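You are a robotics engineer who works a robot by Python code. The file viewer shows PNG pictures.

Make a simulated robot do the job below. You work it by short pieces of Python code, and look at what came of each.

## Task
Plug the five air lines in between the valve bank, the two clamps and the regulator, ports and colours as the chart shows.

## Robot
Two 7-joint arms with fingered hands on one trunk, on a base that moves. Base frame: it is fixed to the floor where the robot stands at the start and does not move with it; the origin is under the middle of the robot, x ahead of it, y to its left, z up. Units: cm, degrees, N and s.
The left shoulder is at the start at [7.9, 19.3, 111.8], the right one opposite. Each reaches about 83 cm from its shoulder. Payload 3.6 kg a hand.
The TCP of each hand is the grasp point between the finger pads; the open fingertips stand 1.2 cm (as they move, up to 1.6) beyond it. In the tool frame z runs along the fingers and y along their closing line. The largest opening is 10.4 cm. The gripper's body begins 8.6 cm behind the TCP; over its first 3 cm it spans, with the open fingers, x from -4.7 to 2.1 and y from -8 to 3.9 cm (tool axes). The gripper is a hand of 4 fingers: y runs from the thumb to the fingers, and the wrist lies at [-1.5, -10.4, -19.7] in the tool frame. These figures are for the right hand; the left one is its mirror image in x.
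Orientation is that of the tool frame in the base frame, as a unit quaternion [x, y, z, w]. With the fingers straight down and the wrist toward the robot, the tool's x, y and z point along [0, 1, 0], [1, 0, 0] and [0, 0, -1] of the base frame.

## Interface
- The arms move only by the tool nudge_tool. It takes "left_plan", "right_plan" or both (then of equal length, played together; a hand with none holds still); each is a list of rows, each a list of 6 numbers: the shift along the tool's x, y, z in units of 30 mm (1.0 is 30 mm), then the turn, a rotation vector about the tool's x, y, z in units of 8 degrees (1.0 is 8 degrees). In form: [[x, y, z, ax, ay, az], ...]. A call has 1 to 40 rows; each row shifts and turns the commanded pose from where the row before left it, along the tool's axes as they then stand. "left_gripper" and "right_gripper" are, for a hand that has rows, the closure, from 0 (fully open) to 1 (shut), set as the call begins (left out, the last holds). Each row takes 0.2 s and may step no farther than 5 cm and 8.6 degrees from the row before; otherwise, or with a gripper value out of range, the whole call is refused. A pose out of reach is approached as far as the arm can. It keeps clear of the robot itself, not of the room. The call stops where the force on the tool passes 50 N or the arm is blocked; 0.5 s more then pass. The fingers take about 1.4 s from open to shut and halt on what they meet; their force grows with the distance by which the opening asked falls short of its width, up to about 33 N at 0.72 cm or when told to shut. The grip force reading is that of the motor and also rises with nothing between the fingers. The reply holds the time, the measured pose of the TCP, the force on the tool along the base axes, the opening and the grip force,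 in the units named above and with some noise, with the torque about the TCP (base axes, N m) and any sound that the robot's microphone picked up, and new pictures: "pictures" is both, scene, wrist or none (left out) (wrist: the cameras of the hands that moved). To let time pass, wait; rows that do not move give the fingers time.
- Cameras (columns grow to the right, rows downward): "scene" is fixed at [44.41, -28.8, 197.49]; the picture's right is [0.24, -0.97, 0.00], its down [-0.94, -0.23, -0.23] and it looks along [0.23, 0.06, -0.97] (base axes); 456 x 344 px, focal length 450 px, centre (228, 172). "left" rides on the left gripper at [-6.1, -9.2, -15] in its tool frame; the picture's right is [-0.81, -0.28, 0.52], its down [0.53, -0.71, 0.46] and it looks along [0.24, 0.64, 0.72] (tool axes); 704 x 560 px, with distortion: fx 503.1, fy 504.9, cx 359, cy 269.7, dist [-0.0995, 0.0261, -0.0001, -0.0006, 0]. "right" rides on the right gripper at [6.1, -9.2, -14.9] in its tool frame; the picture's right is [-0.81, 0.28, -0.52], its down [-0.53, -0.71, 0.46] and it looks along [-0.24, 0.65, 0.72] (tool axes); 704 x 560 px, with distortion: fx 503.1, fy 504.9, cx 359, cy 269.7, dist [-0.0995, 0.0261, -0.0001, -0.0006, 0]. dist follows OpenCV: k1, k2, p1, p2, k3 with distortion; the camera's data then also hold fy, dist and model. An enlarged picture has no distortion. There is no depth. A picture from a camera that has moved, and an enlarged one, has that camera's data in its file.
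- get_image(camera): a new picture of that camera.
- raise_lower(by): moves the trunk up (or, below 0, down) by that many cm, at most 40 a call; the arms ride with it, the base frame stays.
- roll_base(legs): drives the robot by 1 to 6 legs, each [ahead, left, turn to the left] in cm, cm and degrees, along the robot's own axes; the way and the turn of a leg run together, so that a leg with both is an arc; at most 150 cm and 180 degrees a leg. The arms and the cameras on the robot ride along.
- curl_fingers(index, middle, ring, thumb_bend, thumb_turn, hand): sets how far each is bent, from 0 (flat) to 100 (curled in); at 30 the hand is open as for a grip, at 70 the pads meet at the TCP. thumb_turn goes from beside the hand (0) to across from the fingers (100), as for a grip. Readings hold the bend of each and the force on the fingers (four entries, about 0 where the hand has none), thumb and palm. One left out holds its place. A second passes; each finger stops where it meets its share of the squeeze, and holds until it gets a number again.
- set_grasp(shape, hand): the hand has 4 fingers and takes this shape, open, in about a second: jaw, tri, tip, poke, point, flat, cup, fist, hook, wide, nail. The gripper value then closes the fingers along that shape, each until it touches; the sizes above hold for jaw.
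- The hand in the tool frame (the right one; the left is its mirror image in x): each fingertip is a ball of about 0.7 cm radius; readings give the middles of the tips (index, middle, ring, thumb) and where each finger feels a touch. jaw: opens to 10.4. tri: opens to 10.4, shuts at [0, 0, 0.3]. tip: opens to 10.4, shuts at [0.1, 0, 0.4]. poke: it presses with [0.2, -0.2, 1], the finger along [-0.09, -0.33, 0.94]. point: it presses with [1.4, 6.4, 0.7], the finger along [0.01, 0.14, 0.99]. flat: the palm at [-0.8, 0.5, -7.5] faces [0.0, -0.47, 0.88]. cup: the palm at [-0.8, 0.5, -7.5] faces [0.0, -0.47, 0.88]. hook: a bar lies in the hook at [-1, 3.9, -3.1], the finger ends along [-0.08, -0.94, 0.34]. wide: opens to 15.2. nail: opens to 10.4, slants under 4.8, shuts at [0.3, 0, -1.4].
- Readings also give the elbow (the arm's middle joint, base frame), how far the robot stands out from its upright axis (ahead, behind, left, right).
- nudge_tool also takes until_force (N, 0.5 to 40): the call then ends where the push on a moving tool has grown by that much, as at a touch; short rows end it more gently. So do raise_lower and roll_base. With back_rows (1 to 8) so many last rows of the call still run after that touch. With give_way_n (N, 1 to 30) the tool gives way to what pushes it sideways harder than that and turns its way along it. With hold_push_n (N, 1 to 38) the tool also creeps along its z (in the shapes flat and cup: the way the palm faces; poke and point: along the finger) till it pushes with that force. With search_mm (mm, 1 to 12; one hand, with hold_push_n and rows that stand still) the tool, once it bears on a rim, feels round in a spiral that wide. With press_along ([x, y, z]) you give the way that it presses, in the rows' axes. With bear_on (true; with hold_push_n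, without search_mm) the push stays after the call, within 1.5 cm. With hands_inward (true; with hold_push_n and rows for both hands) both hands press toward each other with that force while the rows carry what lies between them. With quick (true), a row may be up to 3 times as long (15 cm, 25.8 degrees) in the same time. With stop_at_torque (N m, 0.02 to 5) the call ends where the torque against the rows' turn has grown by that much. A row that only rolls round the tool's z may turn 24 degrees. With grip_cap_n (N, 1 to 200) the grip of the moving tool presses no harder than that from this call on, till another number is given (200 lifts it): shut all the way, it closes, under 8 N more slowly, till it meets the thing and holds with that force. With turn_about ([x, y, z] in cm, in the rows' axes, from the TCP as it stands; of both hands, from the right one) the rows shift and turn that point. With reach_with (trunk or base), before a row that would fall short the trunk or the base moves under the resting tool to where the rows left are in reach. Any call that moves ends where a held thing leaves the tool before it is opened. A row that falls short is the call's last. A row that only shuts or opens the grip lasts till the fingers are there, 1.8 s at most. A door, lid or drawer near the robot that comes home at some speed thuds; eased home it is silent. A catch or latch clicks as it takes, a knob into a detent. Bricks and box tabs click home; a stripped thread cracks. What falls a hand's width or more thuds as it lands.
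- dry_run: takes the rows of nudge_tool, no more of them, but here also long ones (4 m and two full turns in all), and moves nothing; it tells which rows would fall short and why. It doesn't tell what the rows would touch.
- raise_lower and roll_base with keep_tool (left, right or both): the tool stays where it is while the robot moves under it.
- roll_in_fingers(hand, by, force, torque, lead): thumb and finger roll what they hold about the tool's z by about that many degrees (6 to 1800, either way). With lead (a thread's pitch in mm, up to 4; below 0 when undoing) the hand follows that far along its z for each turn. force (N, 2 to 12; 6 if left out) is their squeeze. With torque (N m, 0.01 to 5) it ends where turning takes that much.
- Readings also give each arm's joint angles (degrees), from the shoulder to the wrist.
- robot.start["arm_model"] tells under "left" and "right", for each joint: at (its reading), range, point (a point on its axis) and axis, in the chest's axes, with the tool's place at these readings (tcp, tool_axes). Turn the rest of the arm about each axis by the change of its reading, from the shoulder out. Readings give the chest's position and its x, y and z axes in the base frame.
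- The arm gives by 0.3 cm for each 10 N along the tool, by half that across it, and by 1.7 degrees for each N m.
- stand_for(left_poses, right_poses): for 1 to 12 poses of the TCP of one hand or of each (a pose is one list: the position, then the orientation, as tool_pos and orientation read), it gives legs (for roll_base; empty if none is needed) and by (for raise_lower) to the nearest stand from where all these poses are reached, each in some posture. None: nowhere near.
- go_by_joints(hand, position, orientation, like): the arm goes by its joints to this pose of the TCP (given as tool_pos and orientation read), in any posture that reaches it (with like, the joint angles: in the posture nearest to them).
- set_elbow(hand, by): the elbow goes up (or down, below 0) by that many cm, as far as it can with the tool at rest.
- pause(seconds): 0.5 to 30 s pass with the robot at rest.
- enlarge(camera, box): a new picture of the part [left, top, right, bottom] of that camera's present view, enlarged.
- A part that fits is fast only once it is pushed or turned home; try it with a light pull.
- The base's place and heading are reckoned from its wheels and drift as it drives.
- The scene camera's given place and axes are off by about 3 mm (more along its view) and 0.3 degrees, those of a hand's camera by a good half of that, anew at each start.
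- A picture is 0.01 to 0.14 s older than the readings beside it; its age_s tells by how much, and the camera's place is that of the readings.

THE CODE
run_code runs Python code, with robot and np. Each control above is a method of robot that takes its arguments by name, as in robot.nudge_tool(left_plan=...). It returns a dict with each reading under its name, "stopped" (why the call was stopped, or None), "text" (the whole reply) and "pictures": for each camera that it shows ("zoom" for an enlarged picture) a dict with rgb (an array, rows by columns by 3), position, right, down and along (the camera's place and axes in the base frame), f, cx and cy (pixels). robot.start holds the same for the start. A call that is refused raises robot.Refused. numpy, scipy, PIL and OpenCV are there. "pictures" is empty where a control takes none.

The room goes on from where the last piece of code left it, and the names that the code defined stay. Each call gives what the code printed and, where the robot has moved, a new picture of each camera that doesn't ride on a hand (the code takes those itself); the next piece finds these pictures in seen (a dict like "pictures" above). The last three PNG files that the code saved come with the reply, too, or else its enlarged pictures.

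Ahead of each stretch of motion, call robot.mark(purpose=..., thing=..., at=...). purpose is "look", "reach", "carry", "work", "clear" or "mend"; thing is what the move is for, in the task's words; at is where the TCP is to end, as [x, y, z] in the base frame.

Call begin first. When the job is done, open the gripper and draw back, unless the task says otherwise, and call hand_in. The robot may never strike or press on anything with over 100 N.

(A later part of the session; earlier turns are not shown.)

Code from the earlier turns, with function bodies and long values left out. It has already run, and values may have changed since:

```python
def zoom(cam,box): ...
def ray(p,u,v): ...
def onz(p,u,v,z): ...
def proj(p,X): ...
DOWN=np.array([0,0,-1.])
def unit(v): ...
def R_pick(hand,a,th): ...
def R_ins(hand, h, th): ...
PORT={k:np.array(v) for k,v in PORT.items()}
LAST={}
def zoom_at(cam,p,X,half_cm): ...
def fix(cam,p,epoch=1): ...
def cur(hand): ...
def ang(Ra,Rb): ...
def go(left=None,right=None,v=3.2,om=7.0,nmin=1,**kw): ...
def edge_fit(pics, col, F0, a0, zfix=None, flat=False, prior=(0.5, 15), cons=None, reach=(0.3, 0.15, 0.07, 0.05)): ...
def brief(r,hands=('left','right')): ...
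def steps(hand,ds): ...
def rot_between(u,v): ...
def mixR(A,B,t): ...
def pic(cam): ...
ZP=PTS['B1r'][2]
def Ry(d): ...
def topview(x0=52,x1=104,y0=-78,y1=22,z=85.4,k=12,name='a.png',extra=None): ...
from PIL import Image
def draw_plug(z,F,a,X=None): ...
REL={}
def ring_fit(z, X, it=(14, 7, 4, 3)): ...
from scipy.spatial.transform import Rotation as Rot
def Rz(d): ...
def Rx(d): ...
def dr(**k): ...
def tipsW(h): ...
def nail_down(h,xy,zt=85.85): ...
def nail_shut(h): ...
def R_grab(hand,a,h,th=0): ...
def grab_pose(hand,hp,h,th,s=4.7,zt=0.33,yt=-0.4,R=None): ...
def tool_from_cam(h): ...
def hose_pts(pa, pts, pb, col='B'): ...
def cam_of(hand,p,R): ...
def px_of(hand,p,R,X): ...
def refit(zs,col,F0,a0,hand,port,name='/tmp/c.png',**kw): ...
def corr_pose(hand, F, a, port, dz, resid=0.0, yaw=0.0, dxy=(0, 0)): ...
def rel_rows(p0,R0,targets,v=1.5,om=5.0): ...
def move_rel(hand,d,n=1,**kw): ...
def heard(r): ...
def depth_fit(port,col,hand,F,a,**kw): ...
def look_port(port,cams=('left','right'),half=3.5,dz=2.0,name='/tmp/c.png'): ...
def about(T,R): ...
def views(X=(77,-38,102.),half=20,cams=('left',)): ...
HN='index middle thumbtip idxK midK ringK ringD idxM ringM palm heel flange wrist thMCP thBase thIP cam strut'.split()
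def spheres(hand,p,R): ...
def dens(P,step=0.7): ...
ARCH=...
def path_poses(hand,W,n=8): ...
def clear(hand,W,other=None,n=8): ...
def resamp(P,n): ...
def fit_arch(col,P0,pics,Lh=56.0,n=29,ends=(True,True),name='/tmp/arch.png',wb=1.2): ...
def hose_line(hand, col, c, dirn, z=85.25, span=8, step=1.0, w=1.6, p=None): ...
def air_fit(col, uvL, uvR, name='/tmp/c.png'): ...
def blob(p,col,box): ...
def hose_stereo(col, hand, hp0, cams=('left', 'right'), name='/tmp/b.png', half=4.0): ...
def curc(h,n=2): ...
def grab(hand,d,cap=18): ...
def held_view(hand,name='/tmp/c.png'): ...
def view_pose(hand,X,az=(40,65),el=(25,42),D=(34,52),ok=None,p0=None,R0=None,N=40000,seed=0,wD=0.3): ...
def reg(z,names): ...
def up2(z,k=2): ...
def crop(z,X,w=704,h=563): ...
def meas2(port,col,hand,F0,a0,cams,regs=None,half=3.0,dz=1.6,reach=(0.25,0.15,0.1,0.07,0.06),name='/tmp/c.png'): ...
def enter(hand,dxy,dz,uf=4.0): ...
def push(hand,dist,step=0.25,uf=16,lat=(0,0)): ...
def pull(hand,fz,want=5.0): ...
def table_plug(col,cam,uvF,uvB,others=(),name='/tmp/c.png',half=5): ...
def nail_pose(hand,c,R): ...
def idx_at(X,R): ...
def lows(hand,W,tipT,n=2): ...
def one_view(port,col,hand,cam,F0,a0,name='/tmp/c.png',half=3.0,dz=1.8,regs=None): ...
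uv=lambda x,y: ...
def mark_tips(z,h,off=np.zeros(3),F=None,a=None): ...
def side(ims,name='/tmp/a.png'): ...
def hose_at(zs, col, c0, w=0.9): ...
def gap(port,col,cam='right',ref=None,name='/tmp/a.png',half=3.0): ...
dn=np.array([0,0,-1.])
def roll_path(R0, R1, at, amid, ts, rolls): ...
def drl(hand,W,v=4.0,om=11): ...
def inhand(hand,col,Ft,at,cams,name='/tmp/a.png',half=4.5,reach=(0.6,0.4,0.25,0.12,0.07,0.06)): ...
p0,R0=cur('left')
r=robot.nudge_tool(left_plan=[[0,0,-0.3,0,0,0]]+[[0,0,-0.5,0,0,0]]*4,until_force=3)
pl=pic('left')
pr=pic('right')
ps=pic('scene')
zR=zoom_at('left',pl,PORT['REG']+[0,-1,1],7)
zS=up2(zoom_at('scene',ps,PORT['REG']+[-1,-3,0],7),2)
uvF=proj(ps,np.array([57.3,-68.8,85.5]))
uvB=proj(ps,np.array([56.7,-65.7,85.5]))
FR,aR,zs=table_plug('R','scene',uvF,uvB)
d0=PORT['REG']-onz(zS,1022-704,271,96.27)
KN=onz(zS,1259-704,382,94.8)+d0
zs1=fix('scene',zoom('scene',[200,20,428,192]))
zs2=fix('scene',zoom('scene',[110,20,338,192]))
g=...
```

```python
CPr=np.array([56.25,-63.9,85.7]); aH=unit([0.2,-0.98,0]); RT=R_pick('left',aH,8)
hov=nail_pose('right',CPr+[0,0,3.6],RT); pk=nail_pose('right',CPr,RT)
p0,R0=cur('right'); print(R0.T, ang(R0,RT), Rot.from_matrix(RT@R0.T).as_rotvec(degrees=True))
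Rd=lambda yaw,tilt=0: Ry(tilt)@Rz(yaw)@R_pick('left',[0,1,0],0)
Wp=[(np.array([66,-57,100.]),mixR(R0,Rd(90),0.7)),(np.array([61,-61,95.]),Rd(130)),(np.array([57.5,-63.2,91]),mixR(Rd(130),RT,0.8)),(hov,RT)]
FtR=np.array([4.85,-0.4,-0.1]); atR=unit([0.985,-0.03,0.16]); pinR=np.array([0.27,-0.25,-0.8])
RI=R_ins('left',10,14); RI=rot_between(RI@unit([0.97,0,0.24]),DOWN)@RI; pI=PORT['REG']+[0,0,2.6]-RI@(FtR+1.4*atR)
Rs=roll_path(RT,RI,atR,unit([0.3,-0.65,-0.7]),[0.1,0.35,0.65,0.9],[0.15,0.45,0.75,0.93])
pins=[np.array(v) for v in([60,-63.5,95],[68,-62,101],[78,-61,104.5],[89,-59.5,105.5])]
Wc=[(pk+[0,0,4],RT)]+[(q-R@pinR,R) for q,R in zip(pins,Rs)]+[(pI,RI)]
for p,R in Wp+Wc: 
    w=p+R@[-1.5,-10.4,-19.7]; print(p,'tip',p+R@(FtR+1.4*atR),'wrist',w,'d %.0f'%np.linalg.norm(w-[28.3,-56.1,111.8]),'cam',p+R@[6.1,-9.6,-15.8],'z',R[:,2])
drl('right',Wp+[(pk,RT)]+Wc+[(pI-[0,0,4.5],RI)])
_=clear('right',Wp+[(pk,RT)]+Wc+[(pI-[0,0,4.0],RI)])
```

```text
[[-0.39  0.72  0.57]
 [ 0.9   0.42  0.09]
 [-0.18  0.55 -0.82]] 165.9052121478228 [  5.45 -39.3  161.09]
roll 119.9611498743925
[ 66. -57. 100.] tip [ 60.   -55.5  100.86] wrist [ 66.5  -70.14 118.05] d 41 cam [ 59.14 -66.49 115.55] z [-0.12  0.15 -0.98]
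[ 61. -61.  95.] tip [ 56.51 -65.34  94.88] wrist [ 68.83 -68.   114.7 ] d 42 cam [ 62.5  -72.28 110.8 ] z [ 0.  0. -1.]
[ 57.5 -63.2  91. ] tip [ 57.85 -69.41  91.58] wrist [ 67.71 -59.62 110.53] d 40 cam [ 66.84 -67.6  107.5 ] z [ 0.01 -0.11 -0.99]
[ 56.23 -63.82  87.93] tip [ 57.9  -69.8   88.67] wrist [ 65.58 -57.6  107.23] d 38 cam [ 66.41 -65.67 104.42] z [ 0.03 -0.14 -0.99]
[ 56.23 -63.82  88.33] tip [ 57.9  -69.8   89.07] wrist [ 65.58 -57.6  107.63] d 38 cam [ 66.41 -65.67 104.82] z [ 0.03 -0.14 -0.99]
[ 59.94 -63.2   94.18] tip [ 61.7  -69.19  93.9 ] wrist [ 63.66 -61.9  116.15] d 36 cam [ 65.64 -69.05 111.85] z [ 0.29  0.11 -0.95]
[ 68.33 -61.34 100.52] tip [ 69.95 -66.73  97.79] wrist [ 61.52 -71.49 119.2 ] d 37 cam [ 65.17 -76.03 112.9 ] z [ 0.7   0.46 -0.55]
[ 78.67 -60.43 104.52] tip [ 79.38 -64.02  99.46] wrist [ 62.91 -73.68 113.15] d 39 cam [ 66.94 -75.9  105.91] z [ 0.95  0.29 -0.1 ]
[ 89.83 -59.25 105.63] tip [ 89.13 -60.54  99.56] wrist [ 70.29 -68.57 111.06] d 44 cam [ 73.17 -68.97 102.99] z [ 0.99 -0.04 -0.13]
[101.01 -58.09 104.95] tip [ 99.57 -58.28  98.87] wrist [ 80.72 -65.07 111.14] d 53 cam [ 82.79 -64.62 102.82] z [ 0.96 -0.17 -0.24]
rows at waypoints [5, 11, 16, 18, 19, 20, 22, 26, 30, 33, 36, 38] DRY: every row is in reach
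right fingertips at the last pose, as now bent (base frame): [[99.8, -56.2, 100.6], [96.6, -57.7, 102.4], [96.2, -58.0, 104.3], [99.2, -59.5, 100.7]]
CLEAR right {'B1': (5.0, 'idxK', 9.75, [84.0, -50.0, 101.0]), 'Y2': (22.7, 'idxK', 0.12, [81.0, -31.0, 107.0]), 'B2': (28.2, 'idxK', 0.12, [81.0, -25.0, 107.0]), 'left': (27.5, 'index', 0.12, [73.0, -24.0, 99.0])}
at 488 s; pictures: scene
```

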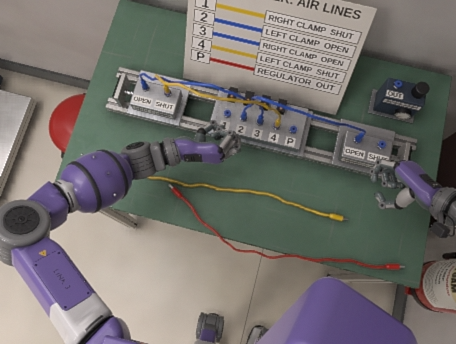

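```python
pl0,Rl0=cur('left'); Wl=[(pl0+[-4.5,0,3],Rl0)]
print([(n,np.round(np.r_[px_of('left',*Wl[0],PORT[n])[0],px_of('left',*Wl[0],PORT[n])[1:]])) for n in('REG','P')])
if dr(right=Wp,left=Wl):
    robot.mark(purpose='reach',thing='red air line, right end',at=[float(x) for x in pk])
    r=go(right=Wp,left=Wl,right_gripper=0.82); print(r['right_fingertips'],tipsW('right'))
    pr=pic('right'); zr=zoom_at('right',pr,FR-2.5*aR,4.5)
    out=edge_fit([zr],'R',FR,aR,zfix=ZP,flat=True,reach=(0.5,0.3,0.15,0.07,0.05)); FRr,aRr=np.array(out[0]),unit(np.array(out[1])); print('right cam',FRr,aRr,out[3])
    print(hose_line('right','R',FRr-4.75*aRr,aRr,span=2,step=0.5,p=zr,z=85.45))
    side([mark_tips(zr,'right',F=FRr,a=aRr),Image.fromarray(pic('left')['rgb'])])
```

```text
[('REG', array([489., 300.,  53.,   1.,  63.])), ('P', array([551., 286.,  53.,   8.,  36.]))]
DRY: every row is in reach
stopped: None t 493.5 []
  left [73.76, -21.76, 101.67] [0.767, -0.093, 0.608, 0.184] F [-0.4, 0.4, -0.5]  T [-0.02, 0.0, -0.02] open 1.7 grip 0.0 q [108.3, 70.4, -114.8, 109.1, -139.9, -29.6, 137.1] elb [39.8, 10.72, 118.98]
  right [56.04, -63.81, 87.93] [0.774, -0.629, 0.054, 0.045] F [-0.7, -0.2, -0.1]  T [0.0, 0.02, -0.02] open 1.95 grip 0.1 q [100.8, 50.5, -99.2, 104.0, 97.2, -105.5, -133.5] elb [47.52, -78.54, 116.16]
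   left err [ 0.09 -0.17 -0.29] 0.0 rows 28
   right err [-0.19  0.01  0.  ] 0.28 rows 28
[[0.33, 1.69, -1.36], [-0.82, -0.46, -4.65], [-2.53, -0.71, -5.4], [0.14, -1.68, -1.45]] [array([ 54.42, -64.29,  89.33]), array([ 56.2 , -62.28,  92.42]), array([ 56.08, -60.47,  92.92]), array([ 57.67, -63.4 ,  89.38])]
right cam [ 57.28 -68.86  85.53] [ 0.23 -0.97  0.  ] 29.8
[[  0.    56.   -64.28   0.64]
 [  0.5   56.12 -64.76   0.64]
 [  1.    56.29 -65.24   0.64]
 [  1.5   56.47 -65.71   0.66]
 [  2.    56.63 -66.18   1.28]]
at 494 s; pictures: scene, a.png
```

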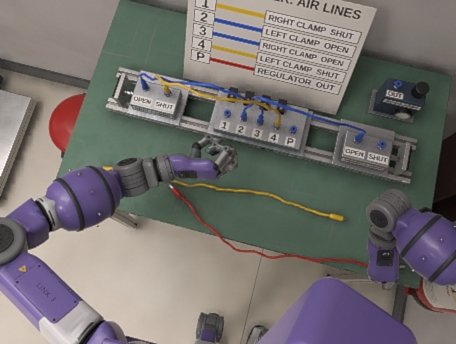

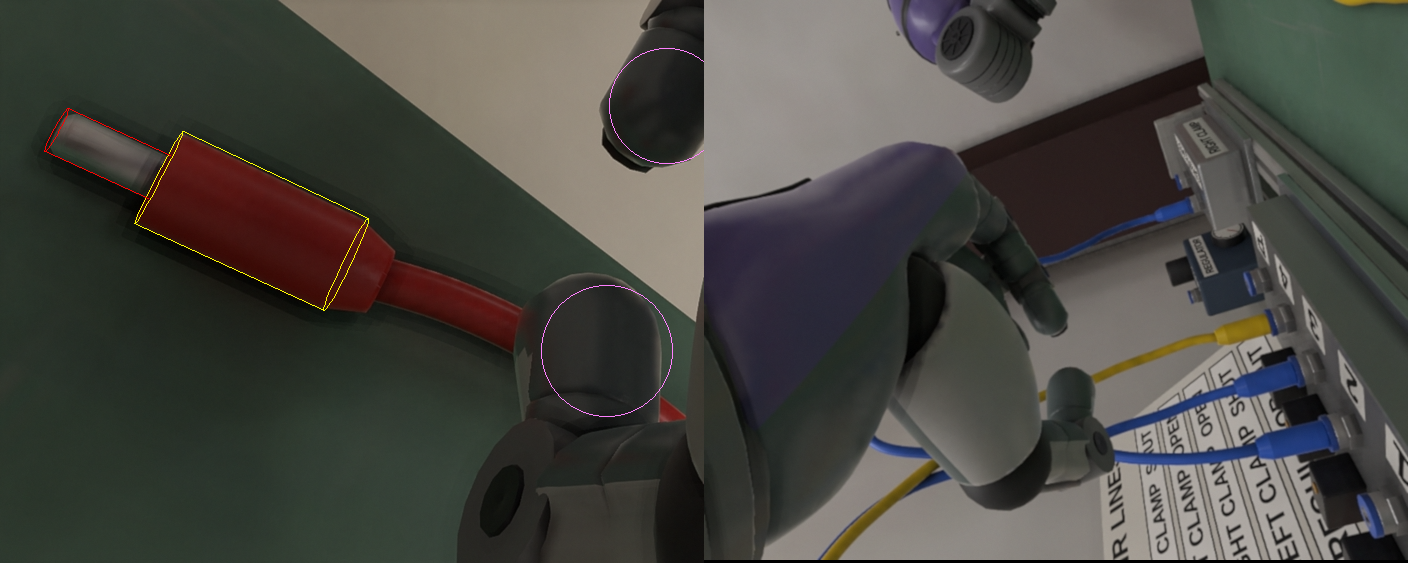

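```python
e1=onz(zr,430,120,84.95); e2=onz(zr,600,248,84.95); print(e1,e2)
if max(e1[0],e2[0])<54.3:
    r=nail_down('right',(55.9,-64.15),zt=85.7)
    z1=zoom('right',[118,200,458,470])
    if r['stopped']:
        r=nail_shut('right'); z2=zoom('right',[118,200,458,470]); side([Image.fromarray(z1['rgb']),Image.fromarray(z2['rgb'])])
```

```text
[ 53.73 -66.63  84.95] [ 53.75 -63.51  84.95]
stopped: stopped in row 7 (right hand): the force on the tool changed by as much as was asked; the commanded pose now lies on the row's line, as far along as the tool got t 496.2 []
  right [56.15, -64.02, 84.29] [0.774, -0.629, 0.055, 0.045] F [-0.2, 0.5, 1.3]  T [0.01, -0.02, -0.01] open 1.95 grip 0.1 q [96.7, 49.1, -100.2, 100.4, 93.6, -102.1, -135.7] elb [47.83, -78.31, 114.62]
  right index [ 54.52 -64.5   85.68] thumb [ 57.78 -63.61  85.74] touch [array([ 57.97, -63.34,  85.01])]
stopped: None t 497.7 []
  right [56.14, -64.01, 84.26] [0.774, -0.629, 0.055, 0.045] F [-0.5, 0.0, 2.3] [-0.48, 0.18, 3.01] T [0.02, -0.05, -0.01] open 0.19 grip 5.0 q [96.7, 49.1, -100.2, 100.4, 93.6, -102.1, -135.7] elb [47.83, -78.31, 114.62]
  right index [ 55.59 -64.32  85.67] thumb [ 57.36 -63.83  85.81] touch [array([ 55.63, -64.34,  84.97]), array([ 56.71, -63.65,  85.04])]
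[[0.39, 0.6, -1.37], [-0.8, -0.38, -5.02], [-2.42, -0.74, -5.73], [0.29, -1.23, -1.52]]
at 498 s; pictures: scene, a.png
```

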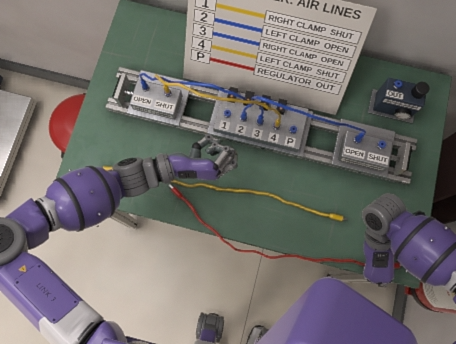

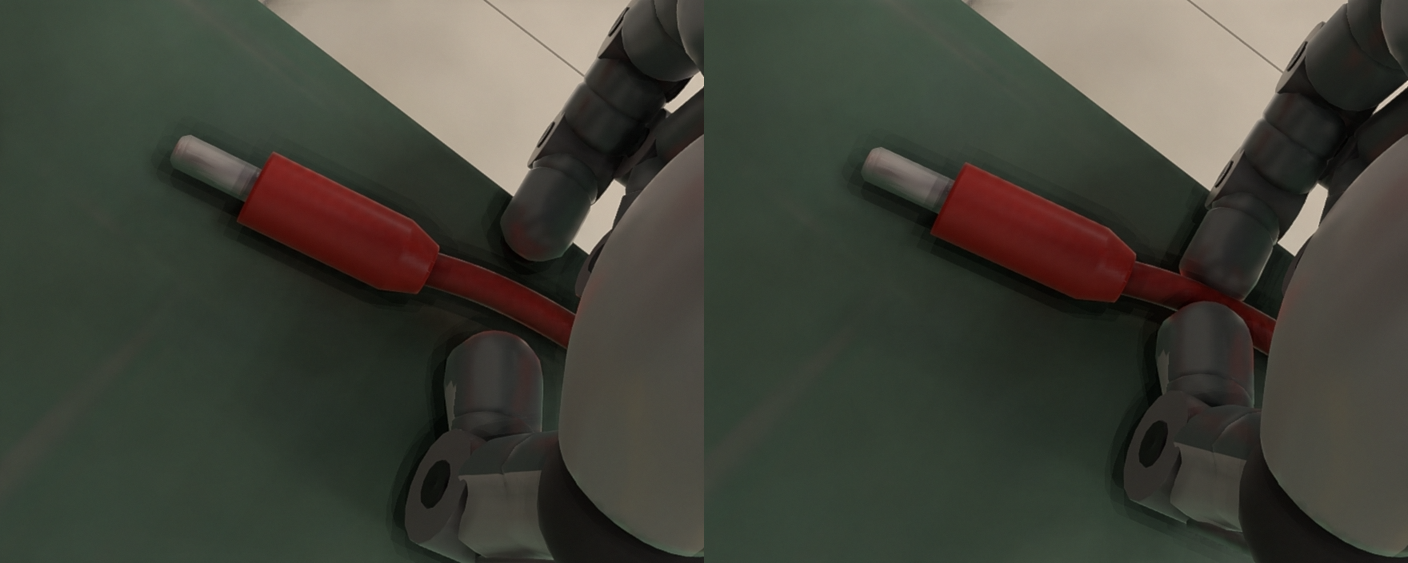

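```python
robot.mark(purpose='carry',thing='red air line, plug to REGULATOR OUT',at=[float(x) for x in pI])
r=robot.nudge_tool(right_plan=steps('right',[[0.1,0,0.8]]*5),grip_cap_n=20); brief(r,('right',)); print(r['right_fingertips'])
FtR,atR=inhand('right','R',np.array([5.1,-0.4,-0.1]),unit([0.985,-0.03,0.16]),('right',))
```

```text
stopped: None t 499.2 []
  right [56.61, -64.26, 88.2] [0.774, -0.629, 0.055, 0.045] F [-0.7, 0.1, -0.6]  T [0.0, -0.04, -0.01] open 0.02 grip 9.1 q [101.8, 50.6, -99.6, 103.1, 97.6, -105.7, -134.6] elb [47.72, -78.6, 116.52]
[[0.45, 0.49, -1.29], [-0.81, -0.34, -5.91], [-2.52, -0.58, -6.59], [0.29, -1.09, -1.48]]
F [ 57.59 -69.2   88.83] a [ 0.2  -0.98 -0.06] inhand [ 4.97  0.03 -0.01] [ 0.98 -0.    0.2 ] cost 3.2 [[ 0. -0.]]
at 499 s; pictures: scene, a.png
```

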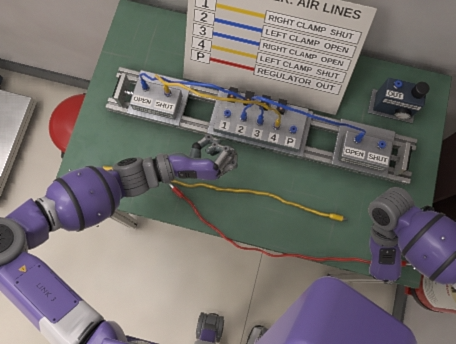

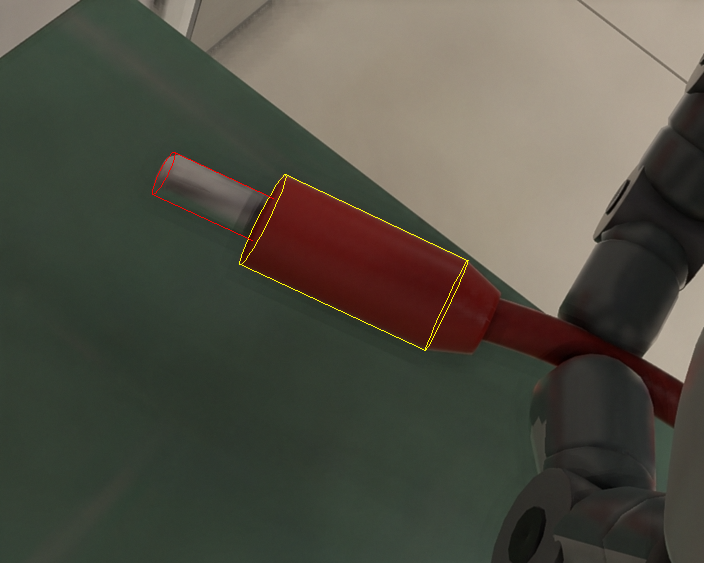

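```python
p0,R0=cur('right')
RI=R_ins('left',10,14); RI=rot_between(RI@unit([0.97,0,0.24]),DOWN)@RI; pI=PORT['REG']+[0,0,2.6]-RI@(FtR+1.4*atR)
Rs=roll_path(R0,RI,atR,unit([0.3,-0.65,-0.7]),[0.1,0.35,0.65,0.9],[0.15,0.45,0.75,0.93])
pins=[np.array(v) for v in([61,-63.5,95],[69,-62,101],[79,-61,104.5],[90,-59.5,105.5])]
Wc=[(q-R@pinR,R) for q,R in zip(pins,Rs)]+[(pI,RI)]
if dr(right=Wc[:3]):
    r=go(right=Wc[:3],v=2.0,om=6); print(r['right_fingertips'])
    pl=pic('left'); pr=pic('right'); side([Image.fromarray(pl['rgb']),Image.fromarray(pr['rgb'])])
    Image.fromarray(zoom('scene',[170,70,456,286])['rgb']).resize((1140,860),Image.BICUBIC).save('/tmp/b.png')
```

```text
roll 120.30592467354374
DRY: every row is in reach
stopped: None t 503.8 []
  right [79.66, -60.53, 104.5] [-0.303, 0.68, -0.105, 0.659] F [-0.1, 0.0, -0.9]  T [-0.01, -0.02, 0.03] open 0.0 grip 9.4 q [90.6, 72.7, -76.9, 104.3, 123.8, -24.2, -161.3] elb [37.35, -85.13, 117.51]
   right err [-0.02 -0.08 -0.  ] 0.33 rows 21
[[0.78, 0.49, -1.3], [-0.81, -0.34, -5.91], [-2.52, -0.58, -6.59], [0.43, -1.12, -1.51]]
at 504 s; pictures: scene, a.png, b.png
```

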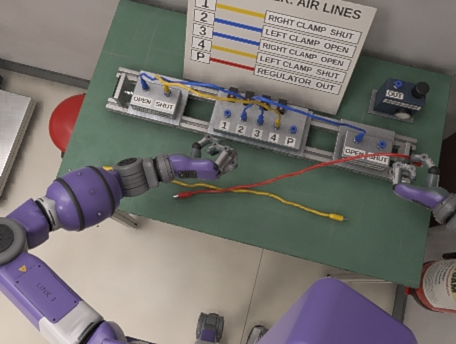

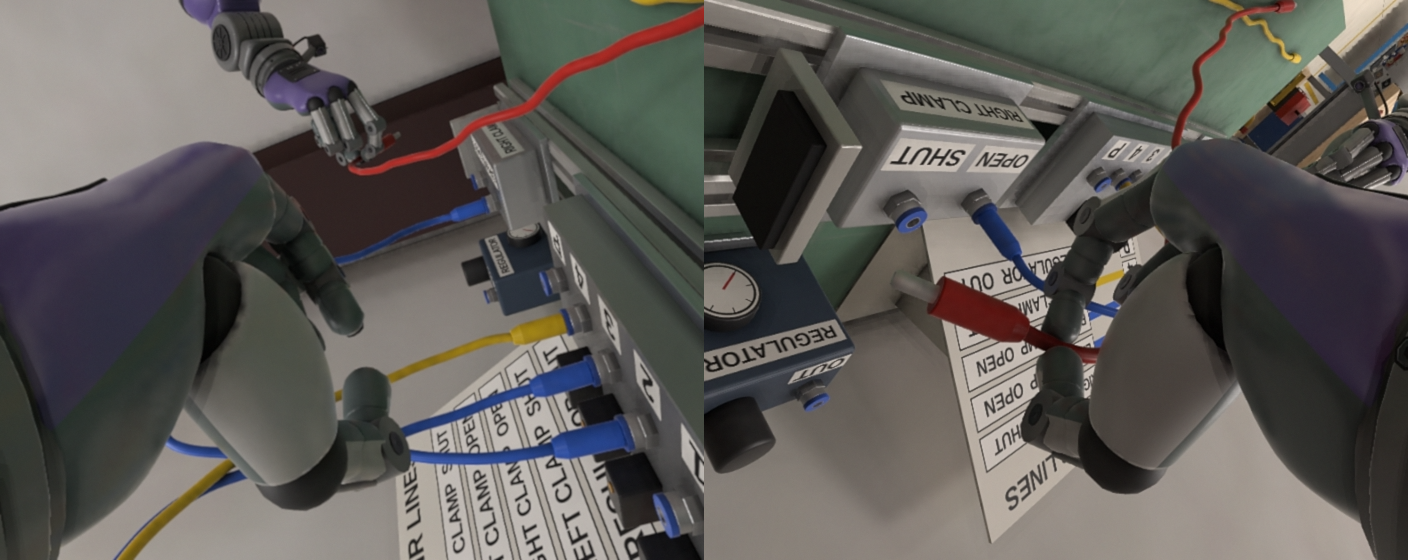

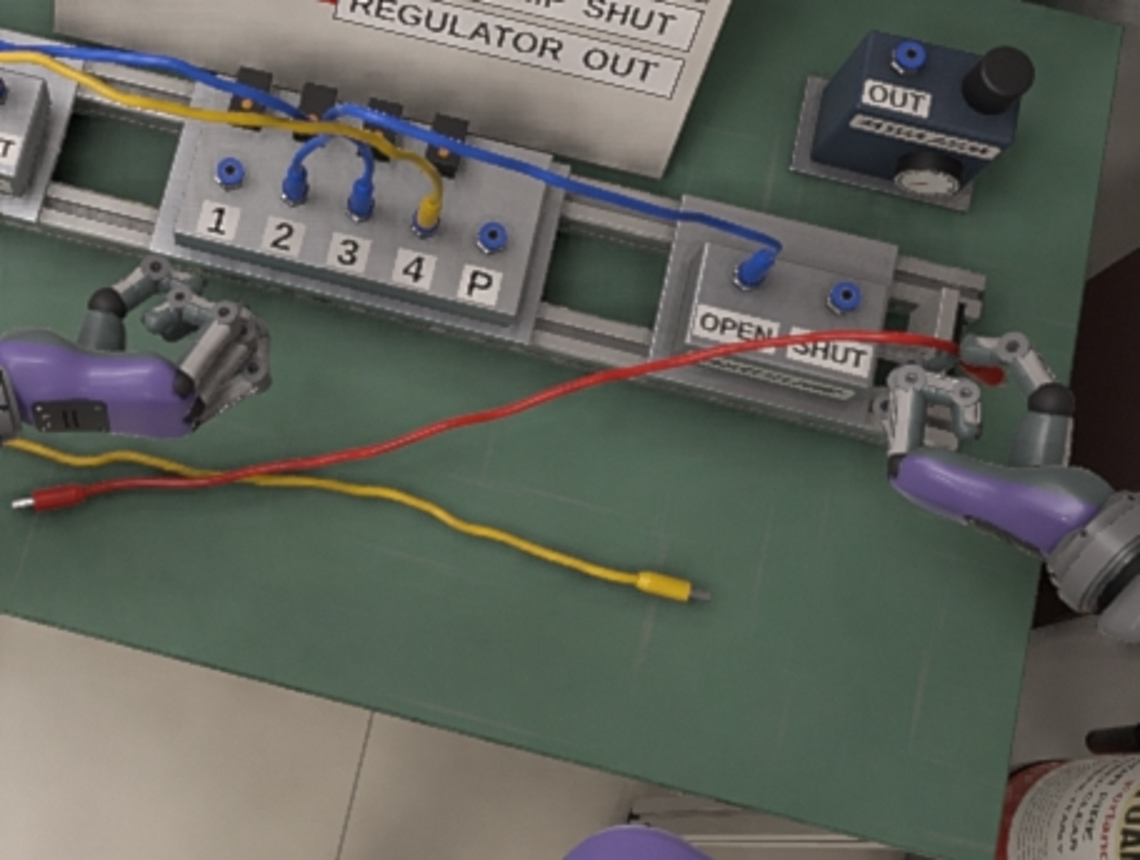

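```python
if dr(right=Wc[3:]):
    r=go(right=Wc[3:],v=2.0,om=5,until_force=4); print(r['right_fingertips'])
    pl=pic('left'); pr=pic('right'); side([Image.fromarray(pl['rgb']),Image.fromarray(pr['rgb'])])
    Image.fromarray(zoom('scene',[170,30,456,246])['rgb']).resize((1140,860),Image.BICUBIC).save('/tmp/b.png')
```

```text
DRY: every row is in reach
stopped: None t 513.4 []
  right [100.84, -58.42, 105.05] [0.068, 0.784, -0.054, 0.615] F [0.1, 0.0, -0.4]  T [-0.04, 0.0, 0.04] open 0.0 grip 9.1 q [97.4, 35.2, -77.7, 55.6, 133.5, -10.2, -138.9] elb [52.51, -72.12, 114.14]
   right err [ 0.03  0.11 -0.04] 0.14 rows 15
[[0.78, 0.49, -1.3], [-0.81, -0.34, -5.91], [-2.52, -0.58, -6.59], [0.43, -1.12, -1.51]]
at 514 s; pictures: scene, a.png, b.png
```

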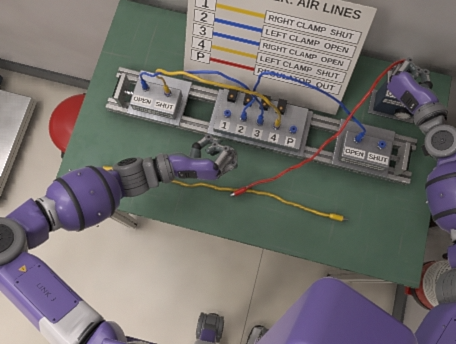

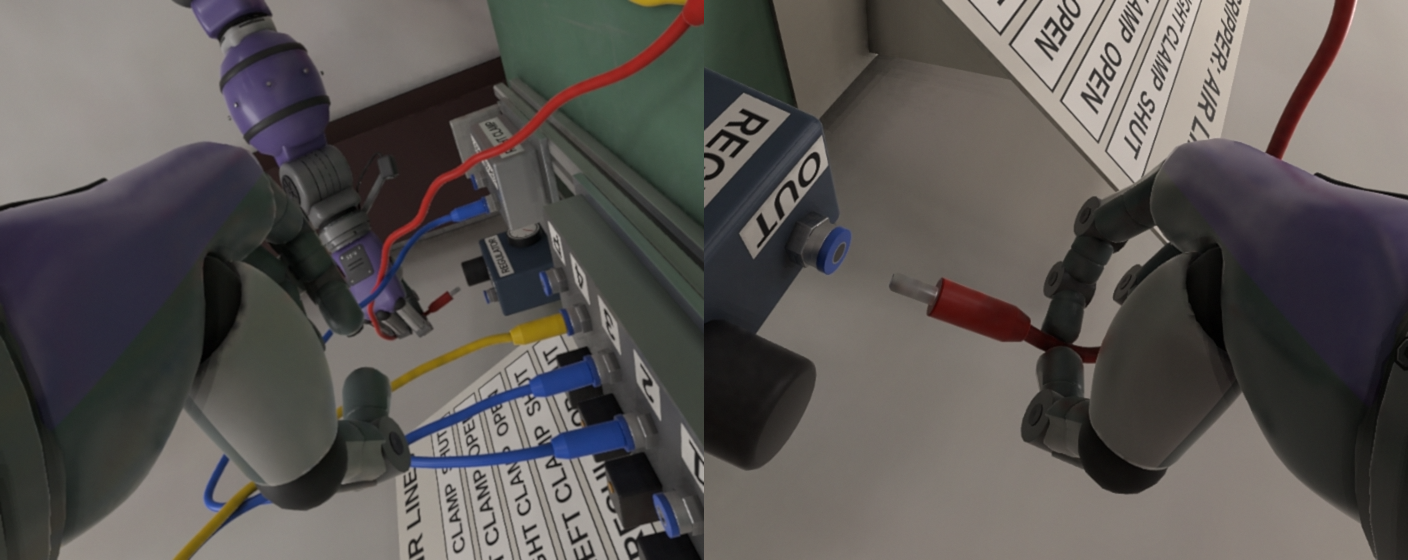

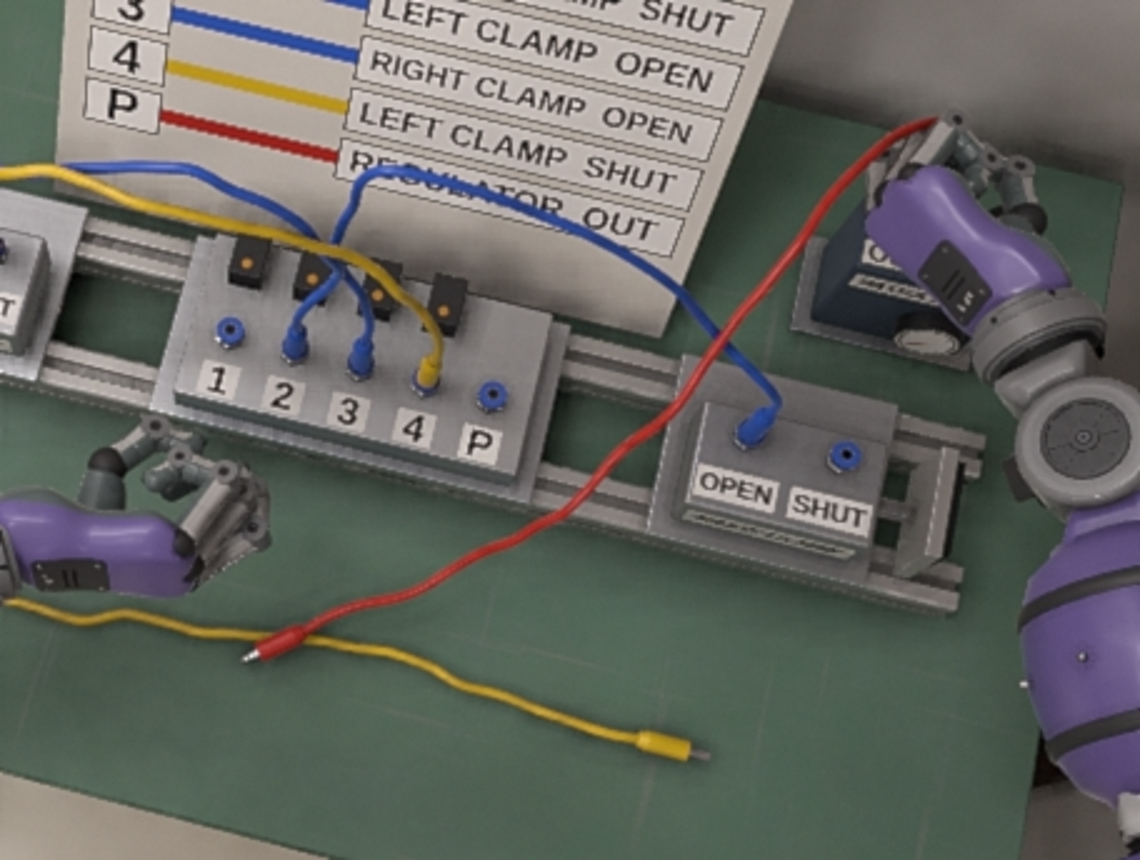

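```python
X=PORT['REG']; zr=zoom_at('right',pr,X+[0,0,2.8],4.2); zl=zoom_at('left',pl,X+[0,0,2.8],4.2)
hr=ring_fit(zr,X); hl=ring_fit(zl,X); print(hr,hl)
def tri2(obs):
    A=np.zeros((3,3)); b=np.zeros(3)
    for z,uv in obs:
        o,d=ray(z,*uv) if len(ray(z,*uv))==2 else (z['position'],ray(z,*uv)); d=unit(np.array(d,float)); M=np.eye(3)-np.outer(d,d); A+=M; b+=M@np.array(o,float)
    return np.linalg.solve(A,b)
Xn=tri2([(zr,hr[0]),(zl,hl[0])]); print('REG',Xn,Xn-X)
p,R=cur('right')
F,a=meas2('REG','R','right',p+R@FtR,R@atR,('right','left'),half=4.2,dz=2.8,reach=(0.8,0.5,0.25,0.12,0.07,0.06))
```

```text
(array([138.66, 196.79]), np.float64(-1.3428213702981464), np.int64(90), np.float64(0.3046717140835615)) (array([477.84, 238.7 ]), np.float64(-0.3648637652969181), np.int64(88), np.float64(0.2601181972549311))
REG [ 99.48 -58.34  96.39] [-0.1  -0.05  0.11]
  reg REG [-0.03  0.   -0.08] grow -1.3 n 89 rms 0.32
  reg REG [ 0.09  0.07 -0.1 ] grow -0.4 n 88 rms 0.26
tip-hole [1.1  0.44 2.58] axis [ 0.41  0.12 -0.9 ] tilt 25.6 cost 18.7 inhand [4.74 0.24 0.3 ] [0.78 0.2  0.59]
at 514 s; pictures: c.png
```

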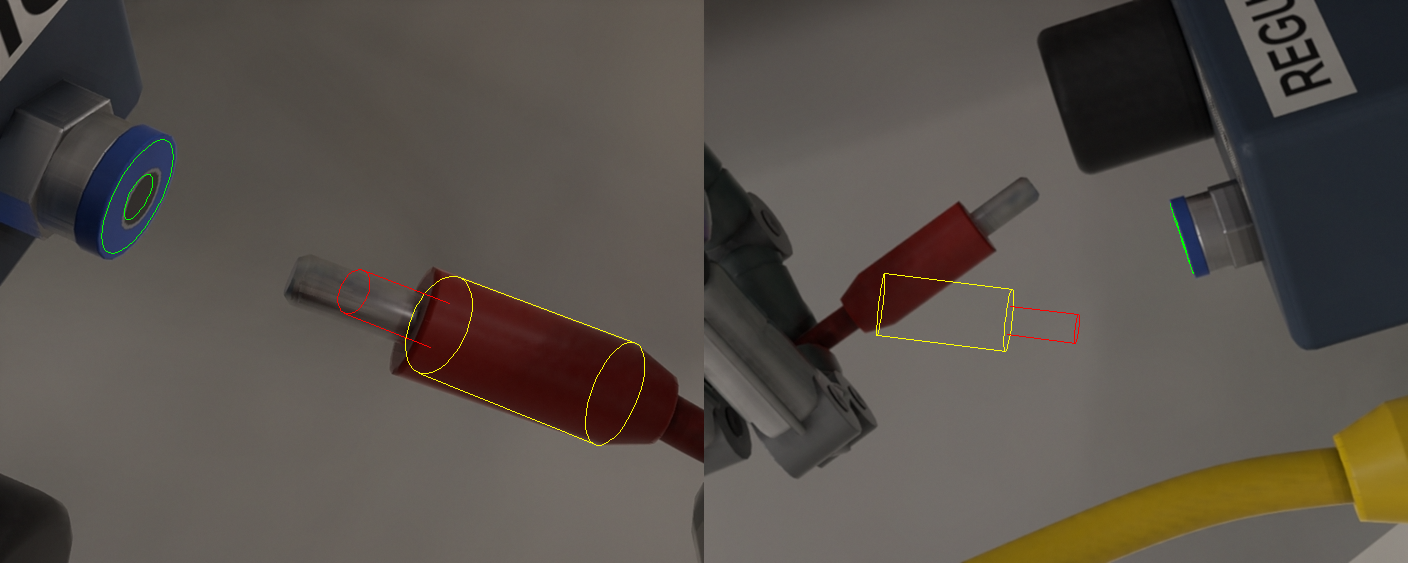

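```python
zs=REL['zs']
Fa=tri2([(zs[0],(416,321)),(zs[1],(976-704,228))]); Ba=tri2([(zs[0],(645,395)),(zs[1],(873-704,302))]); print(Fa,Ba,np.linalg.norm(Fa-Ba))
F,a=refit(zs,'R',Fa,unit(Fa-Ba),'right','REG',reach=(0.3,0.2,0.12,0.07,0.06))
(p0,R0),(p1,R1),(Fp,ap)=corr_pose('right',F,a,'REG',1.2); print(p1-p0,ang(R0,R1),R1.T)
C,rr=spheres('right',p1-[0,0,2.8],R1)
for n,c,r_ in zip(HN,C,rr): print(n,c,r_)
```

```text
[ 98.21 -58.84 100.13] [ 98.85 -58.29 102.72] 2.720228212224472
tip-hole [-1.78 -0.87  2.56] axis [-0.28 -0.2  -0.94] tilt 20.1 cost 40.8 inhand [ 5.13 -0.93 -1.39] [ 0.97 -0.25 -0.01]
[-0.02 -0.44 -0.71] 20.116672852341384 [[ 0.04  0.24 -0.97]
 [ 0.14  0.96  0.25]
 [ 0.99 -0.15  0.01]]
index [101.31 -57.24 100.87] 0.9
middle [101.23 -57.65 102.52] 0.9
thumbtip [100.61 -60.54 100.74] 0.9
idxK [ 98.24 -54.02 101.44] 1.0
midK [ 97.97 -54.42 103.19] 1.0
ringK [ 97.03 -55.22 104.8 ] 1.0
ringD [ 97.16 -57.76 104.07] 1.0
idxM [ 94.08 -54.86 101.05] 1.4
ringM [ 93.59 -55.93 104.68] 1.4
palm [ 91.66 -57.43 102.26] 3.2
heel [ 89.11 -59.64 101.8 ] 3.3
flange [ 86.18 -62.42 101.29] 3.6
wrist [ 79.85 -66.28 100.05] 5.2
thMCP [ 94.12 -63.45  99.52] 1.6
thBase [ 92.54 -60.47 100.2 ] 2.1
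thIP [ 97.79 -62.55 100.01] 1.0
cam [ 84.14 -64.24  92.91] 2.3
strut [ 85.11 -62.98  95.95] 1.0
at 514 s; pictures: c.png
```

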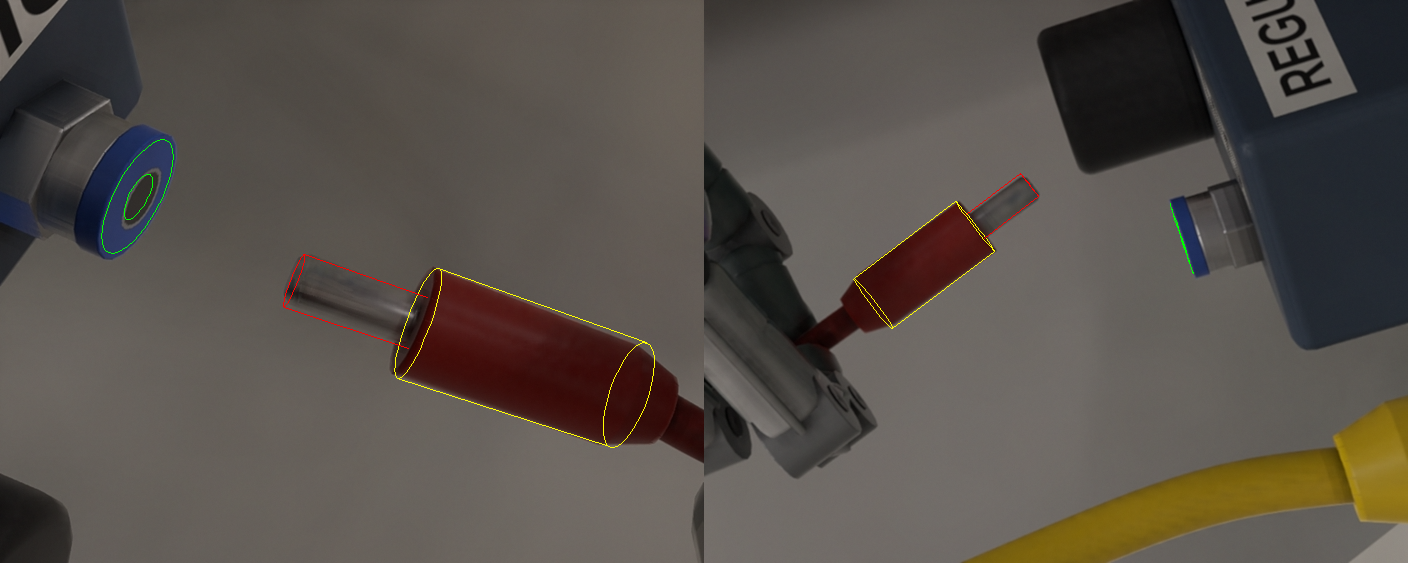

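```python
ps=pic('scene'); k=1140/286
for uv in((946,448),(959,451),(926,561),(939,565)): print(onz(ps,170+uv[0]/k,30+uv[1]/k,94.3)+[0.2,-0.3,0])
def d_knob(c):
    dr_=max(0,np.linalg.norm(c[:2]-[99.1,-63.8])-1.65); dz=max(0,c[2]-98.1); return np.hypot(dr_,dz)
def d_box(c,lo,hi): return np.linalg.norm(np.maximum(0,np.maximum(np.array(lo)-c,c-np.array(hi))))
for yaw in (0,10,15,20,25):
  for resid in (0,5,10):
    (p0,R0),(p1,R1),_=corr_pose('right',F,a,'REG',-1.8,resid=resid,yaw=yaw); C,rr=spheres('right',p1,R1)
    dk=np.array([d_knob(c) for c in C])-rr; dp=np.array([min(d_box(c,[80.5,-64.9,88],[87.5,-63.6,94.3]),d_box(c,[80,-61,88],[88,-48,93.9]),d_box(c,[95,-66,85],[102,-55.5,94.8])) for c in C])-rr
    print(yaw,resid,'knob %.1f'%dk.min(),HN[dk.argmin()],'plate %.1f'%dp.min(),HN[dp.argmin()],C[16],C[12])
```

```text
[ 86.18 -63.49  94.3 ]
[ 86.18 -64.28  94.3 ]
[ 78.93 -63.36  94.3 ]
[ 78.87 -64.15  94.3 ]
0 0 knob 0.7 thIP plate -2.3 cam [ 84.14 -64.24  92.71] [ 79.85 -66.28  99.85]
0 5 knob 1.0 thIP plate -2.3 cam [ 84.06 -64.3   94.11] [ 80.29 -65.96 101.63]
0 10 knob 1.3 thIP plate -1.1 cam [ 84.09 -64.28  95.51] [ 80.86 -65.54 103.36]
10 0 knob 0.7 thIP plate -0.4 cam [ 85.41 -66.83  92.71] [ 81.53 -69.58  99.85]
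10 5 knob 1.0 thIP plate -0.3 cam [ 85.34 -66.9   94.11] [ 81.91 -69.19 101.63]
10 10 knob 1.3 thIP plate 0.0 cam [ 85.36 -66.88  95.51] [ 82.4  -68.68 103.36]
15 0 knob 0.7 thMCP plate 0.8 cam [ 86.21 -68.04  92.71] [ 82.59 -71.11  99.85]
15 5 knob 0.8 thMCP plate 0.9 cam [ 86.15 -68.11  94.11] [ 82.93 -70.69 101.63]
15 10 knob 1.1 thMCP plate 1.1 cam [ 86.17 -68.08  95.51] [ 83.37 -70.14 103.36]
20 0 knob 0.3 thMCP plate 2.0 cam [ 87.11 -69.16  92.71] [ 83.77 -72.54  99.85]
20 5 knob 0.6 thMCP plate 2.0 cam [ 87.05 -69.24  94.11] [ 84.08 -72.09 101.63]
20 10 knob 1.0 thMCP plate 2.2 cam [ 87.07 -69.22  95.51] [ 84.47 -71.51 103.36]
25 0 knob 0.0 thMCP plate 2.9 thMCP [ 88.1  -70.21  92.71] [ 85.07 -73.87  99.85]
25 5 knob 0.4 thMCP plate 3.1 cam [ 88.06 -70.29  94.11] [ 85.34 -73.39 101.63]
25 10 knob 0.9 thMCP plate 3.2 cam [ 88.07 -70.26  95.51] [ 85.68 -72.77 103.36]
at 514 s; pictures: none, as the robot has not moved
```

```python
(p0,R0),(p1,R1),(Fp,ap)=corr_pose('right',F,a,'REG',0.9,resid=4,yaw=17)
pm=(p0+p1)/2+[0,0,0.4]
rows=rel_rows(p0,R0,[(pm,mixR(R0,R1,0.55)),(p1,R1)],v=0.8,om=3.5)
print(robot.dry_run(right_plan=rows)['text'][:200])
r=robot.nudge_tool(right_plan=rows,until_force=4); brief(r,('right',)); print(r['right_fingertips'])
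F,a=meas2('REG','R','right',Fp,ap,('right','left'),half=3.6,dz=2.2,reach=(0.8,0.5,0.25,0.12,0.07,0.06))
```

```text
every row is in reach
right fingertips at the last pose, as now bent (base frame): [[99.8, -57.7, 103.4], [95.4, -59.4, 105.0], [94.9, -60.1, 106.6], [99.8, -59.3, 103.4]]
stopped: None t 516.2 []
  right [100.86, -58.03, 104.25] [0.029, 0.736, 0.089, 0.67] F [-0.6, -0.9, -0.7]  T [0.01, -0.01, -0.02] open 0.0 grip 9.1 q [85.4, 12.0, 7.9, 25.9, 92.1, -56.5, -172.6] elb [54.15, -63.34, 109.38]
[[0.4, 0.48, -1.29], [-0.81, -0.34, -5.91], [-2.52, -0.58, -6.59], [0.23, -1.12, -1.41]]
  reg REG [-0.08  0.09 -0.15] grow -1.3 n 76 rms 0.40
  reg REG [ 0.09  0.07 -0.1 ] grow -0.4 n 89 rms 0.28
tip-hole [0.24 0.78 1.41] axis [ 0.02  0.09 -1.  ] tilt 5.0 cost 34.2 inhand [ 5.24 -0.17 -0.77] [ 0.99 -0.09  0.12]
at 516 s; pictures: scene, c.png
```

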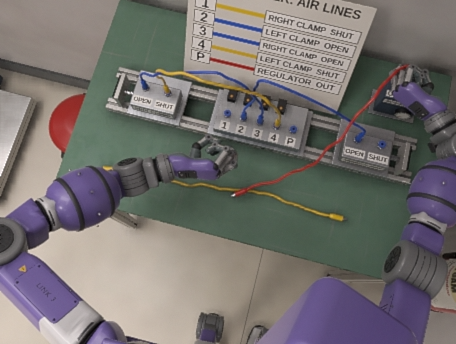

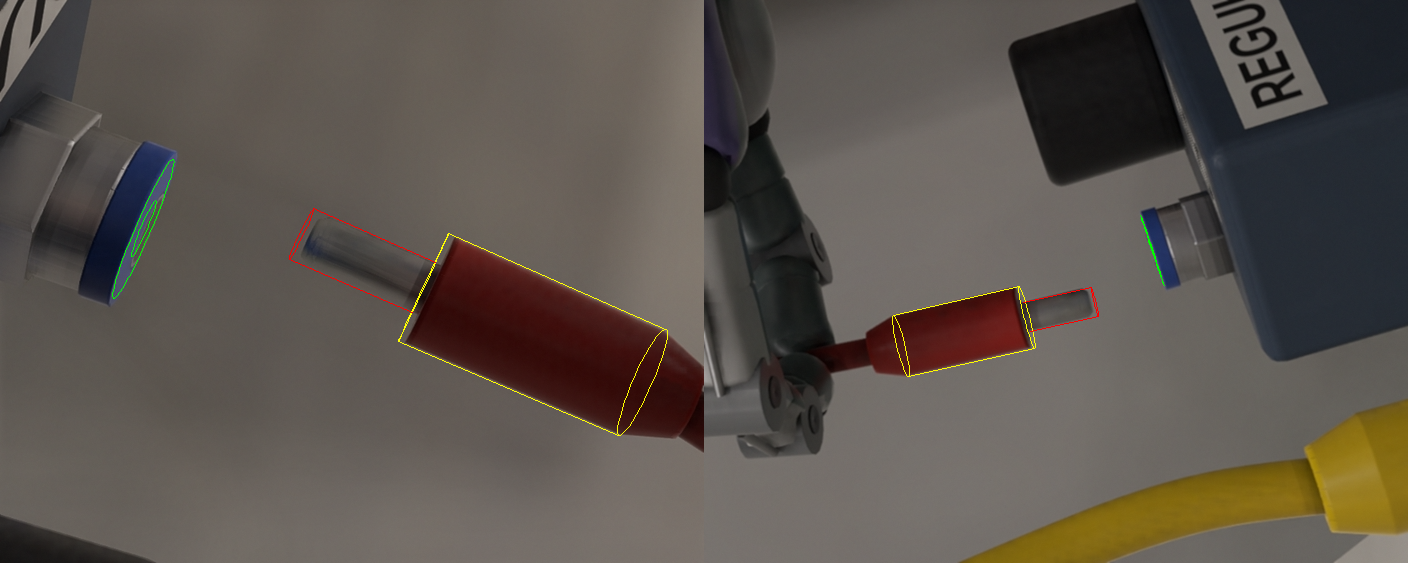

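```python
for yaw in (0,-3,-6):
    (p0,R0),(p1,R1),_=corr_pose('right',F,a,'REG',-1.8,resid=0,yaw=yaw); C,rr=spheres('right',p1,R1)
    dk=np.array([d_knob(c) for c in C])-rr; dp=np.array([min(d_box(c,[78.9,-64.4,88],[86.3,-63.3,94.3]),d_box(c,[80,-61,88],[88,-48,93.9]),d_box(c,[95,-66,85],[102,-55.5,94.8])) for c in C])-rr
    print(yaw,'knob %.1f'%dk.min(),HN[dk.argmin()],'plate %.1f'%dp.min(),HN[dp.argmin()],C[16],C[12])
    print(robot.dry_run(right_plan=rel_rows(p0,R0,[(p1+[0,0,2.3],R1),(p1-[0,0,1.2],R1)],v=0.8,om=3))['text'][:160])
```

```text
0 knob 1.6 thIP plate 2.4 cam [ 85.28 -68.82  95.94] [ 82.4  -70.52 103.84]
right hand would fall short: row 5, 7 (row 5: joint 7 at its end (1 is at the shoulder); short by 0.7 cm and 0.0 degrees; the last pose is in reach with the tru
-3 knob 1.6 thIP plate 1.7 cam [ 84.74 -68.06  95.94] [ 81.78 -69.61 103.84]
right hand would fall short: row 7 (row 7: joint 7 at its end (1 is at the shoulder); short by 0.8 cm and 0.0 degrees; another posture of the arm reaches the la
-6 knob 1.6 thIP plate 1.0 cam [ 84.25 -67.27  95.94] [ 81.21 -68.66 103.84]
every row is in reach
right fingertips at the last pose, as now bent (base frame): [[99.5, -58.0, 99.8], [95.0, -58.8, 101.5], [94.5, -59.1, 103.2], [99.4, -59.
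at 516 s; pictures: scene
```

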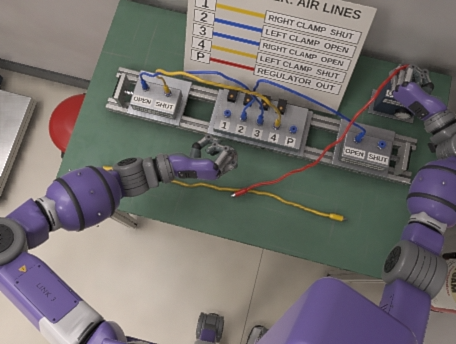

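```python
(p0,R0),(p1,R1),_=corr_pose('right',F,a,'REG',-1.8,resid=0,yaw=0)
print(robot.dry_run(right_plan=rel_rows(p0,R0,[(p1+[0,0,2.3],R1),(p1-[0,0,1.2],R1)],v=0.8,om=3))['text'])
(p0,R0),(p1,R1),_=corr_pose('right',F,a,'REG',-1.8,resid=0,yaw=-5)
for ex in (1.2,2.0,3.0): print(ex,robot.dry_run(right_plan=rel_rows(p0,R0,[(p1+[0,0,2.3],R1),(p1-[0,0,ex],R1)],v=0.8,om=3))['text'][:250])
print({k:v for k,v in LAST.items() if 'chest' in k or 'trunk' in k or 'stands' in k})
```

```text
right hand would fall short: row 5, 7 (row 5: joint 7 at its end (1 is at the shoulder); short by 0.7 cm and 0.0 degrees; the last pose is in reach with the trunk moved by -15.0 cm; with reach_with the robot looks for a place from which the rows are in reach)
right fingertips at the last pose, as now bent (base frame): [[99.5, -58.0, 99.8], [95.1, -59.3, 101.5], [94.6, -59.7, 103.2], [99.5, -59.6, 99.9]]
1.2 every row is in reach
right fingertips at the last pose, as now bent (base frame): [[99.5, -58.0, 99.8], [95.0, -58.9, 101.4], [94.5, -59.2, 103.2], [99.4, -59.6, 99.9]]
2.0 right hand would fall short: row 9 (row 9: joint 7 at its end (1 is at the shoulder); short by 0.5 cm and 0.0 degrees; another posture of the arm reaches the last pose; with reach_with the robot looks for a place from which the rows are in reach)
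rig
3.0 right hand would fall short: row 9, 10 (row 9: joint 7 at its end (1 is at the shoulder); short by 0.8 cm and 0.0 degrees; another posture of the arm reaches the last pose; with reach_with the robot looks for a place from which the rows are in reach)
{'trunk travel left (down, up)': [-44.5, 9.1], 'stands out': [80.1, 26.0, 54.9, 38.4], 'chest position': [24.72, -36.95, 122.16], 'chest axes': [[0.9147, -0.0067, -0.4042], [0.0073, 1.0, 0.0], [0.4041, -0.0029, 0.9147]]}
at 516 s; pictures: scene
```

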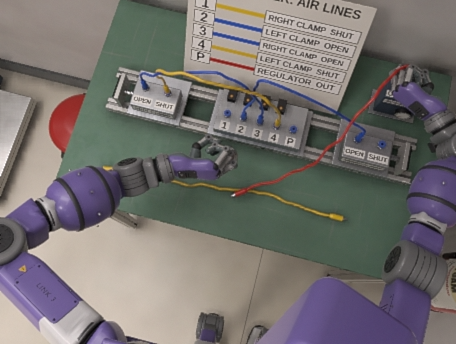

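```python
(p0,R0),(p1,R1),(Fp,ap)=corr_pose('right',F,a,'REG',0.6,resid=0,yaw=-6)
r=robot.nudge_tool(right_plan=rel_rows(p0,R0,[(p1,R1)],v=0.5,om=2.0),until_force=4); brief(r,('right',)); print(r['right_fingertips'])
F,a=meas2('REG','R','right',Fp,ap,('right','left'),half=3.4,dz=2.0,reach=(0.5,0.3,0.15,0.08,0.06))
```

```text
stopped: None t 517.6 []
  right [100.76, -58.51, 103.67] [0.038, 0.746, 0.02, 0.664] F [-0.3, -0.2, -0.6]  T [-0.01, -0.05, 0.0] open 0.0 grip 8.5 q [77.4, 11.6, 3.2, 43.0, 84.1, -47.7, -160.0] elb [52.92, -62.77, 105.65]
[[0.83, 0.51, -1.31], [-0.81, -0.34, -5.91], [-2.48, -0.49, -6.56], [0.42, -1.1, -1.41]]
  reg REG [-0.05  0.04 -0.17] grow -1.2 n 90 rms 0.46
  reg REG [ 0.08  0.06 -0.1 ] grow -0.4 n 86 rms 0.27
tip-hole [-0.41 -0.73  0.71] axis [-0.06 -0.11 -0.99] tilt 7.2 cost 34.6 inhand [ 5.33 -0.7  -1.  ] [ 0.98 -0.19  0.06]
at 518 s; pictures: scene, c.png
```

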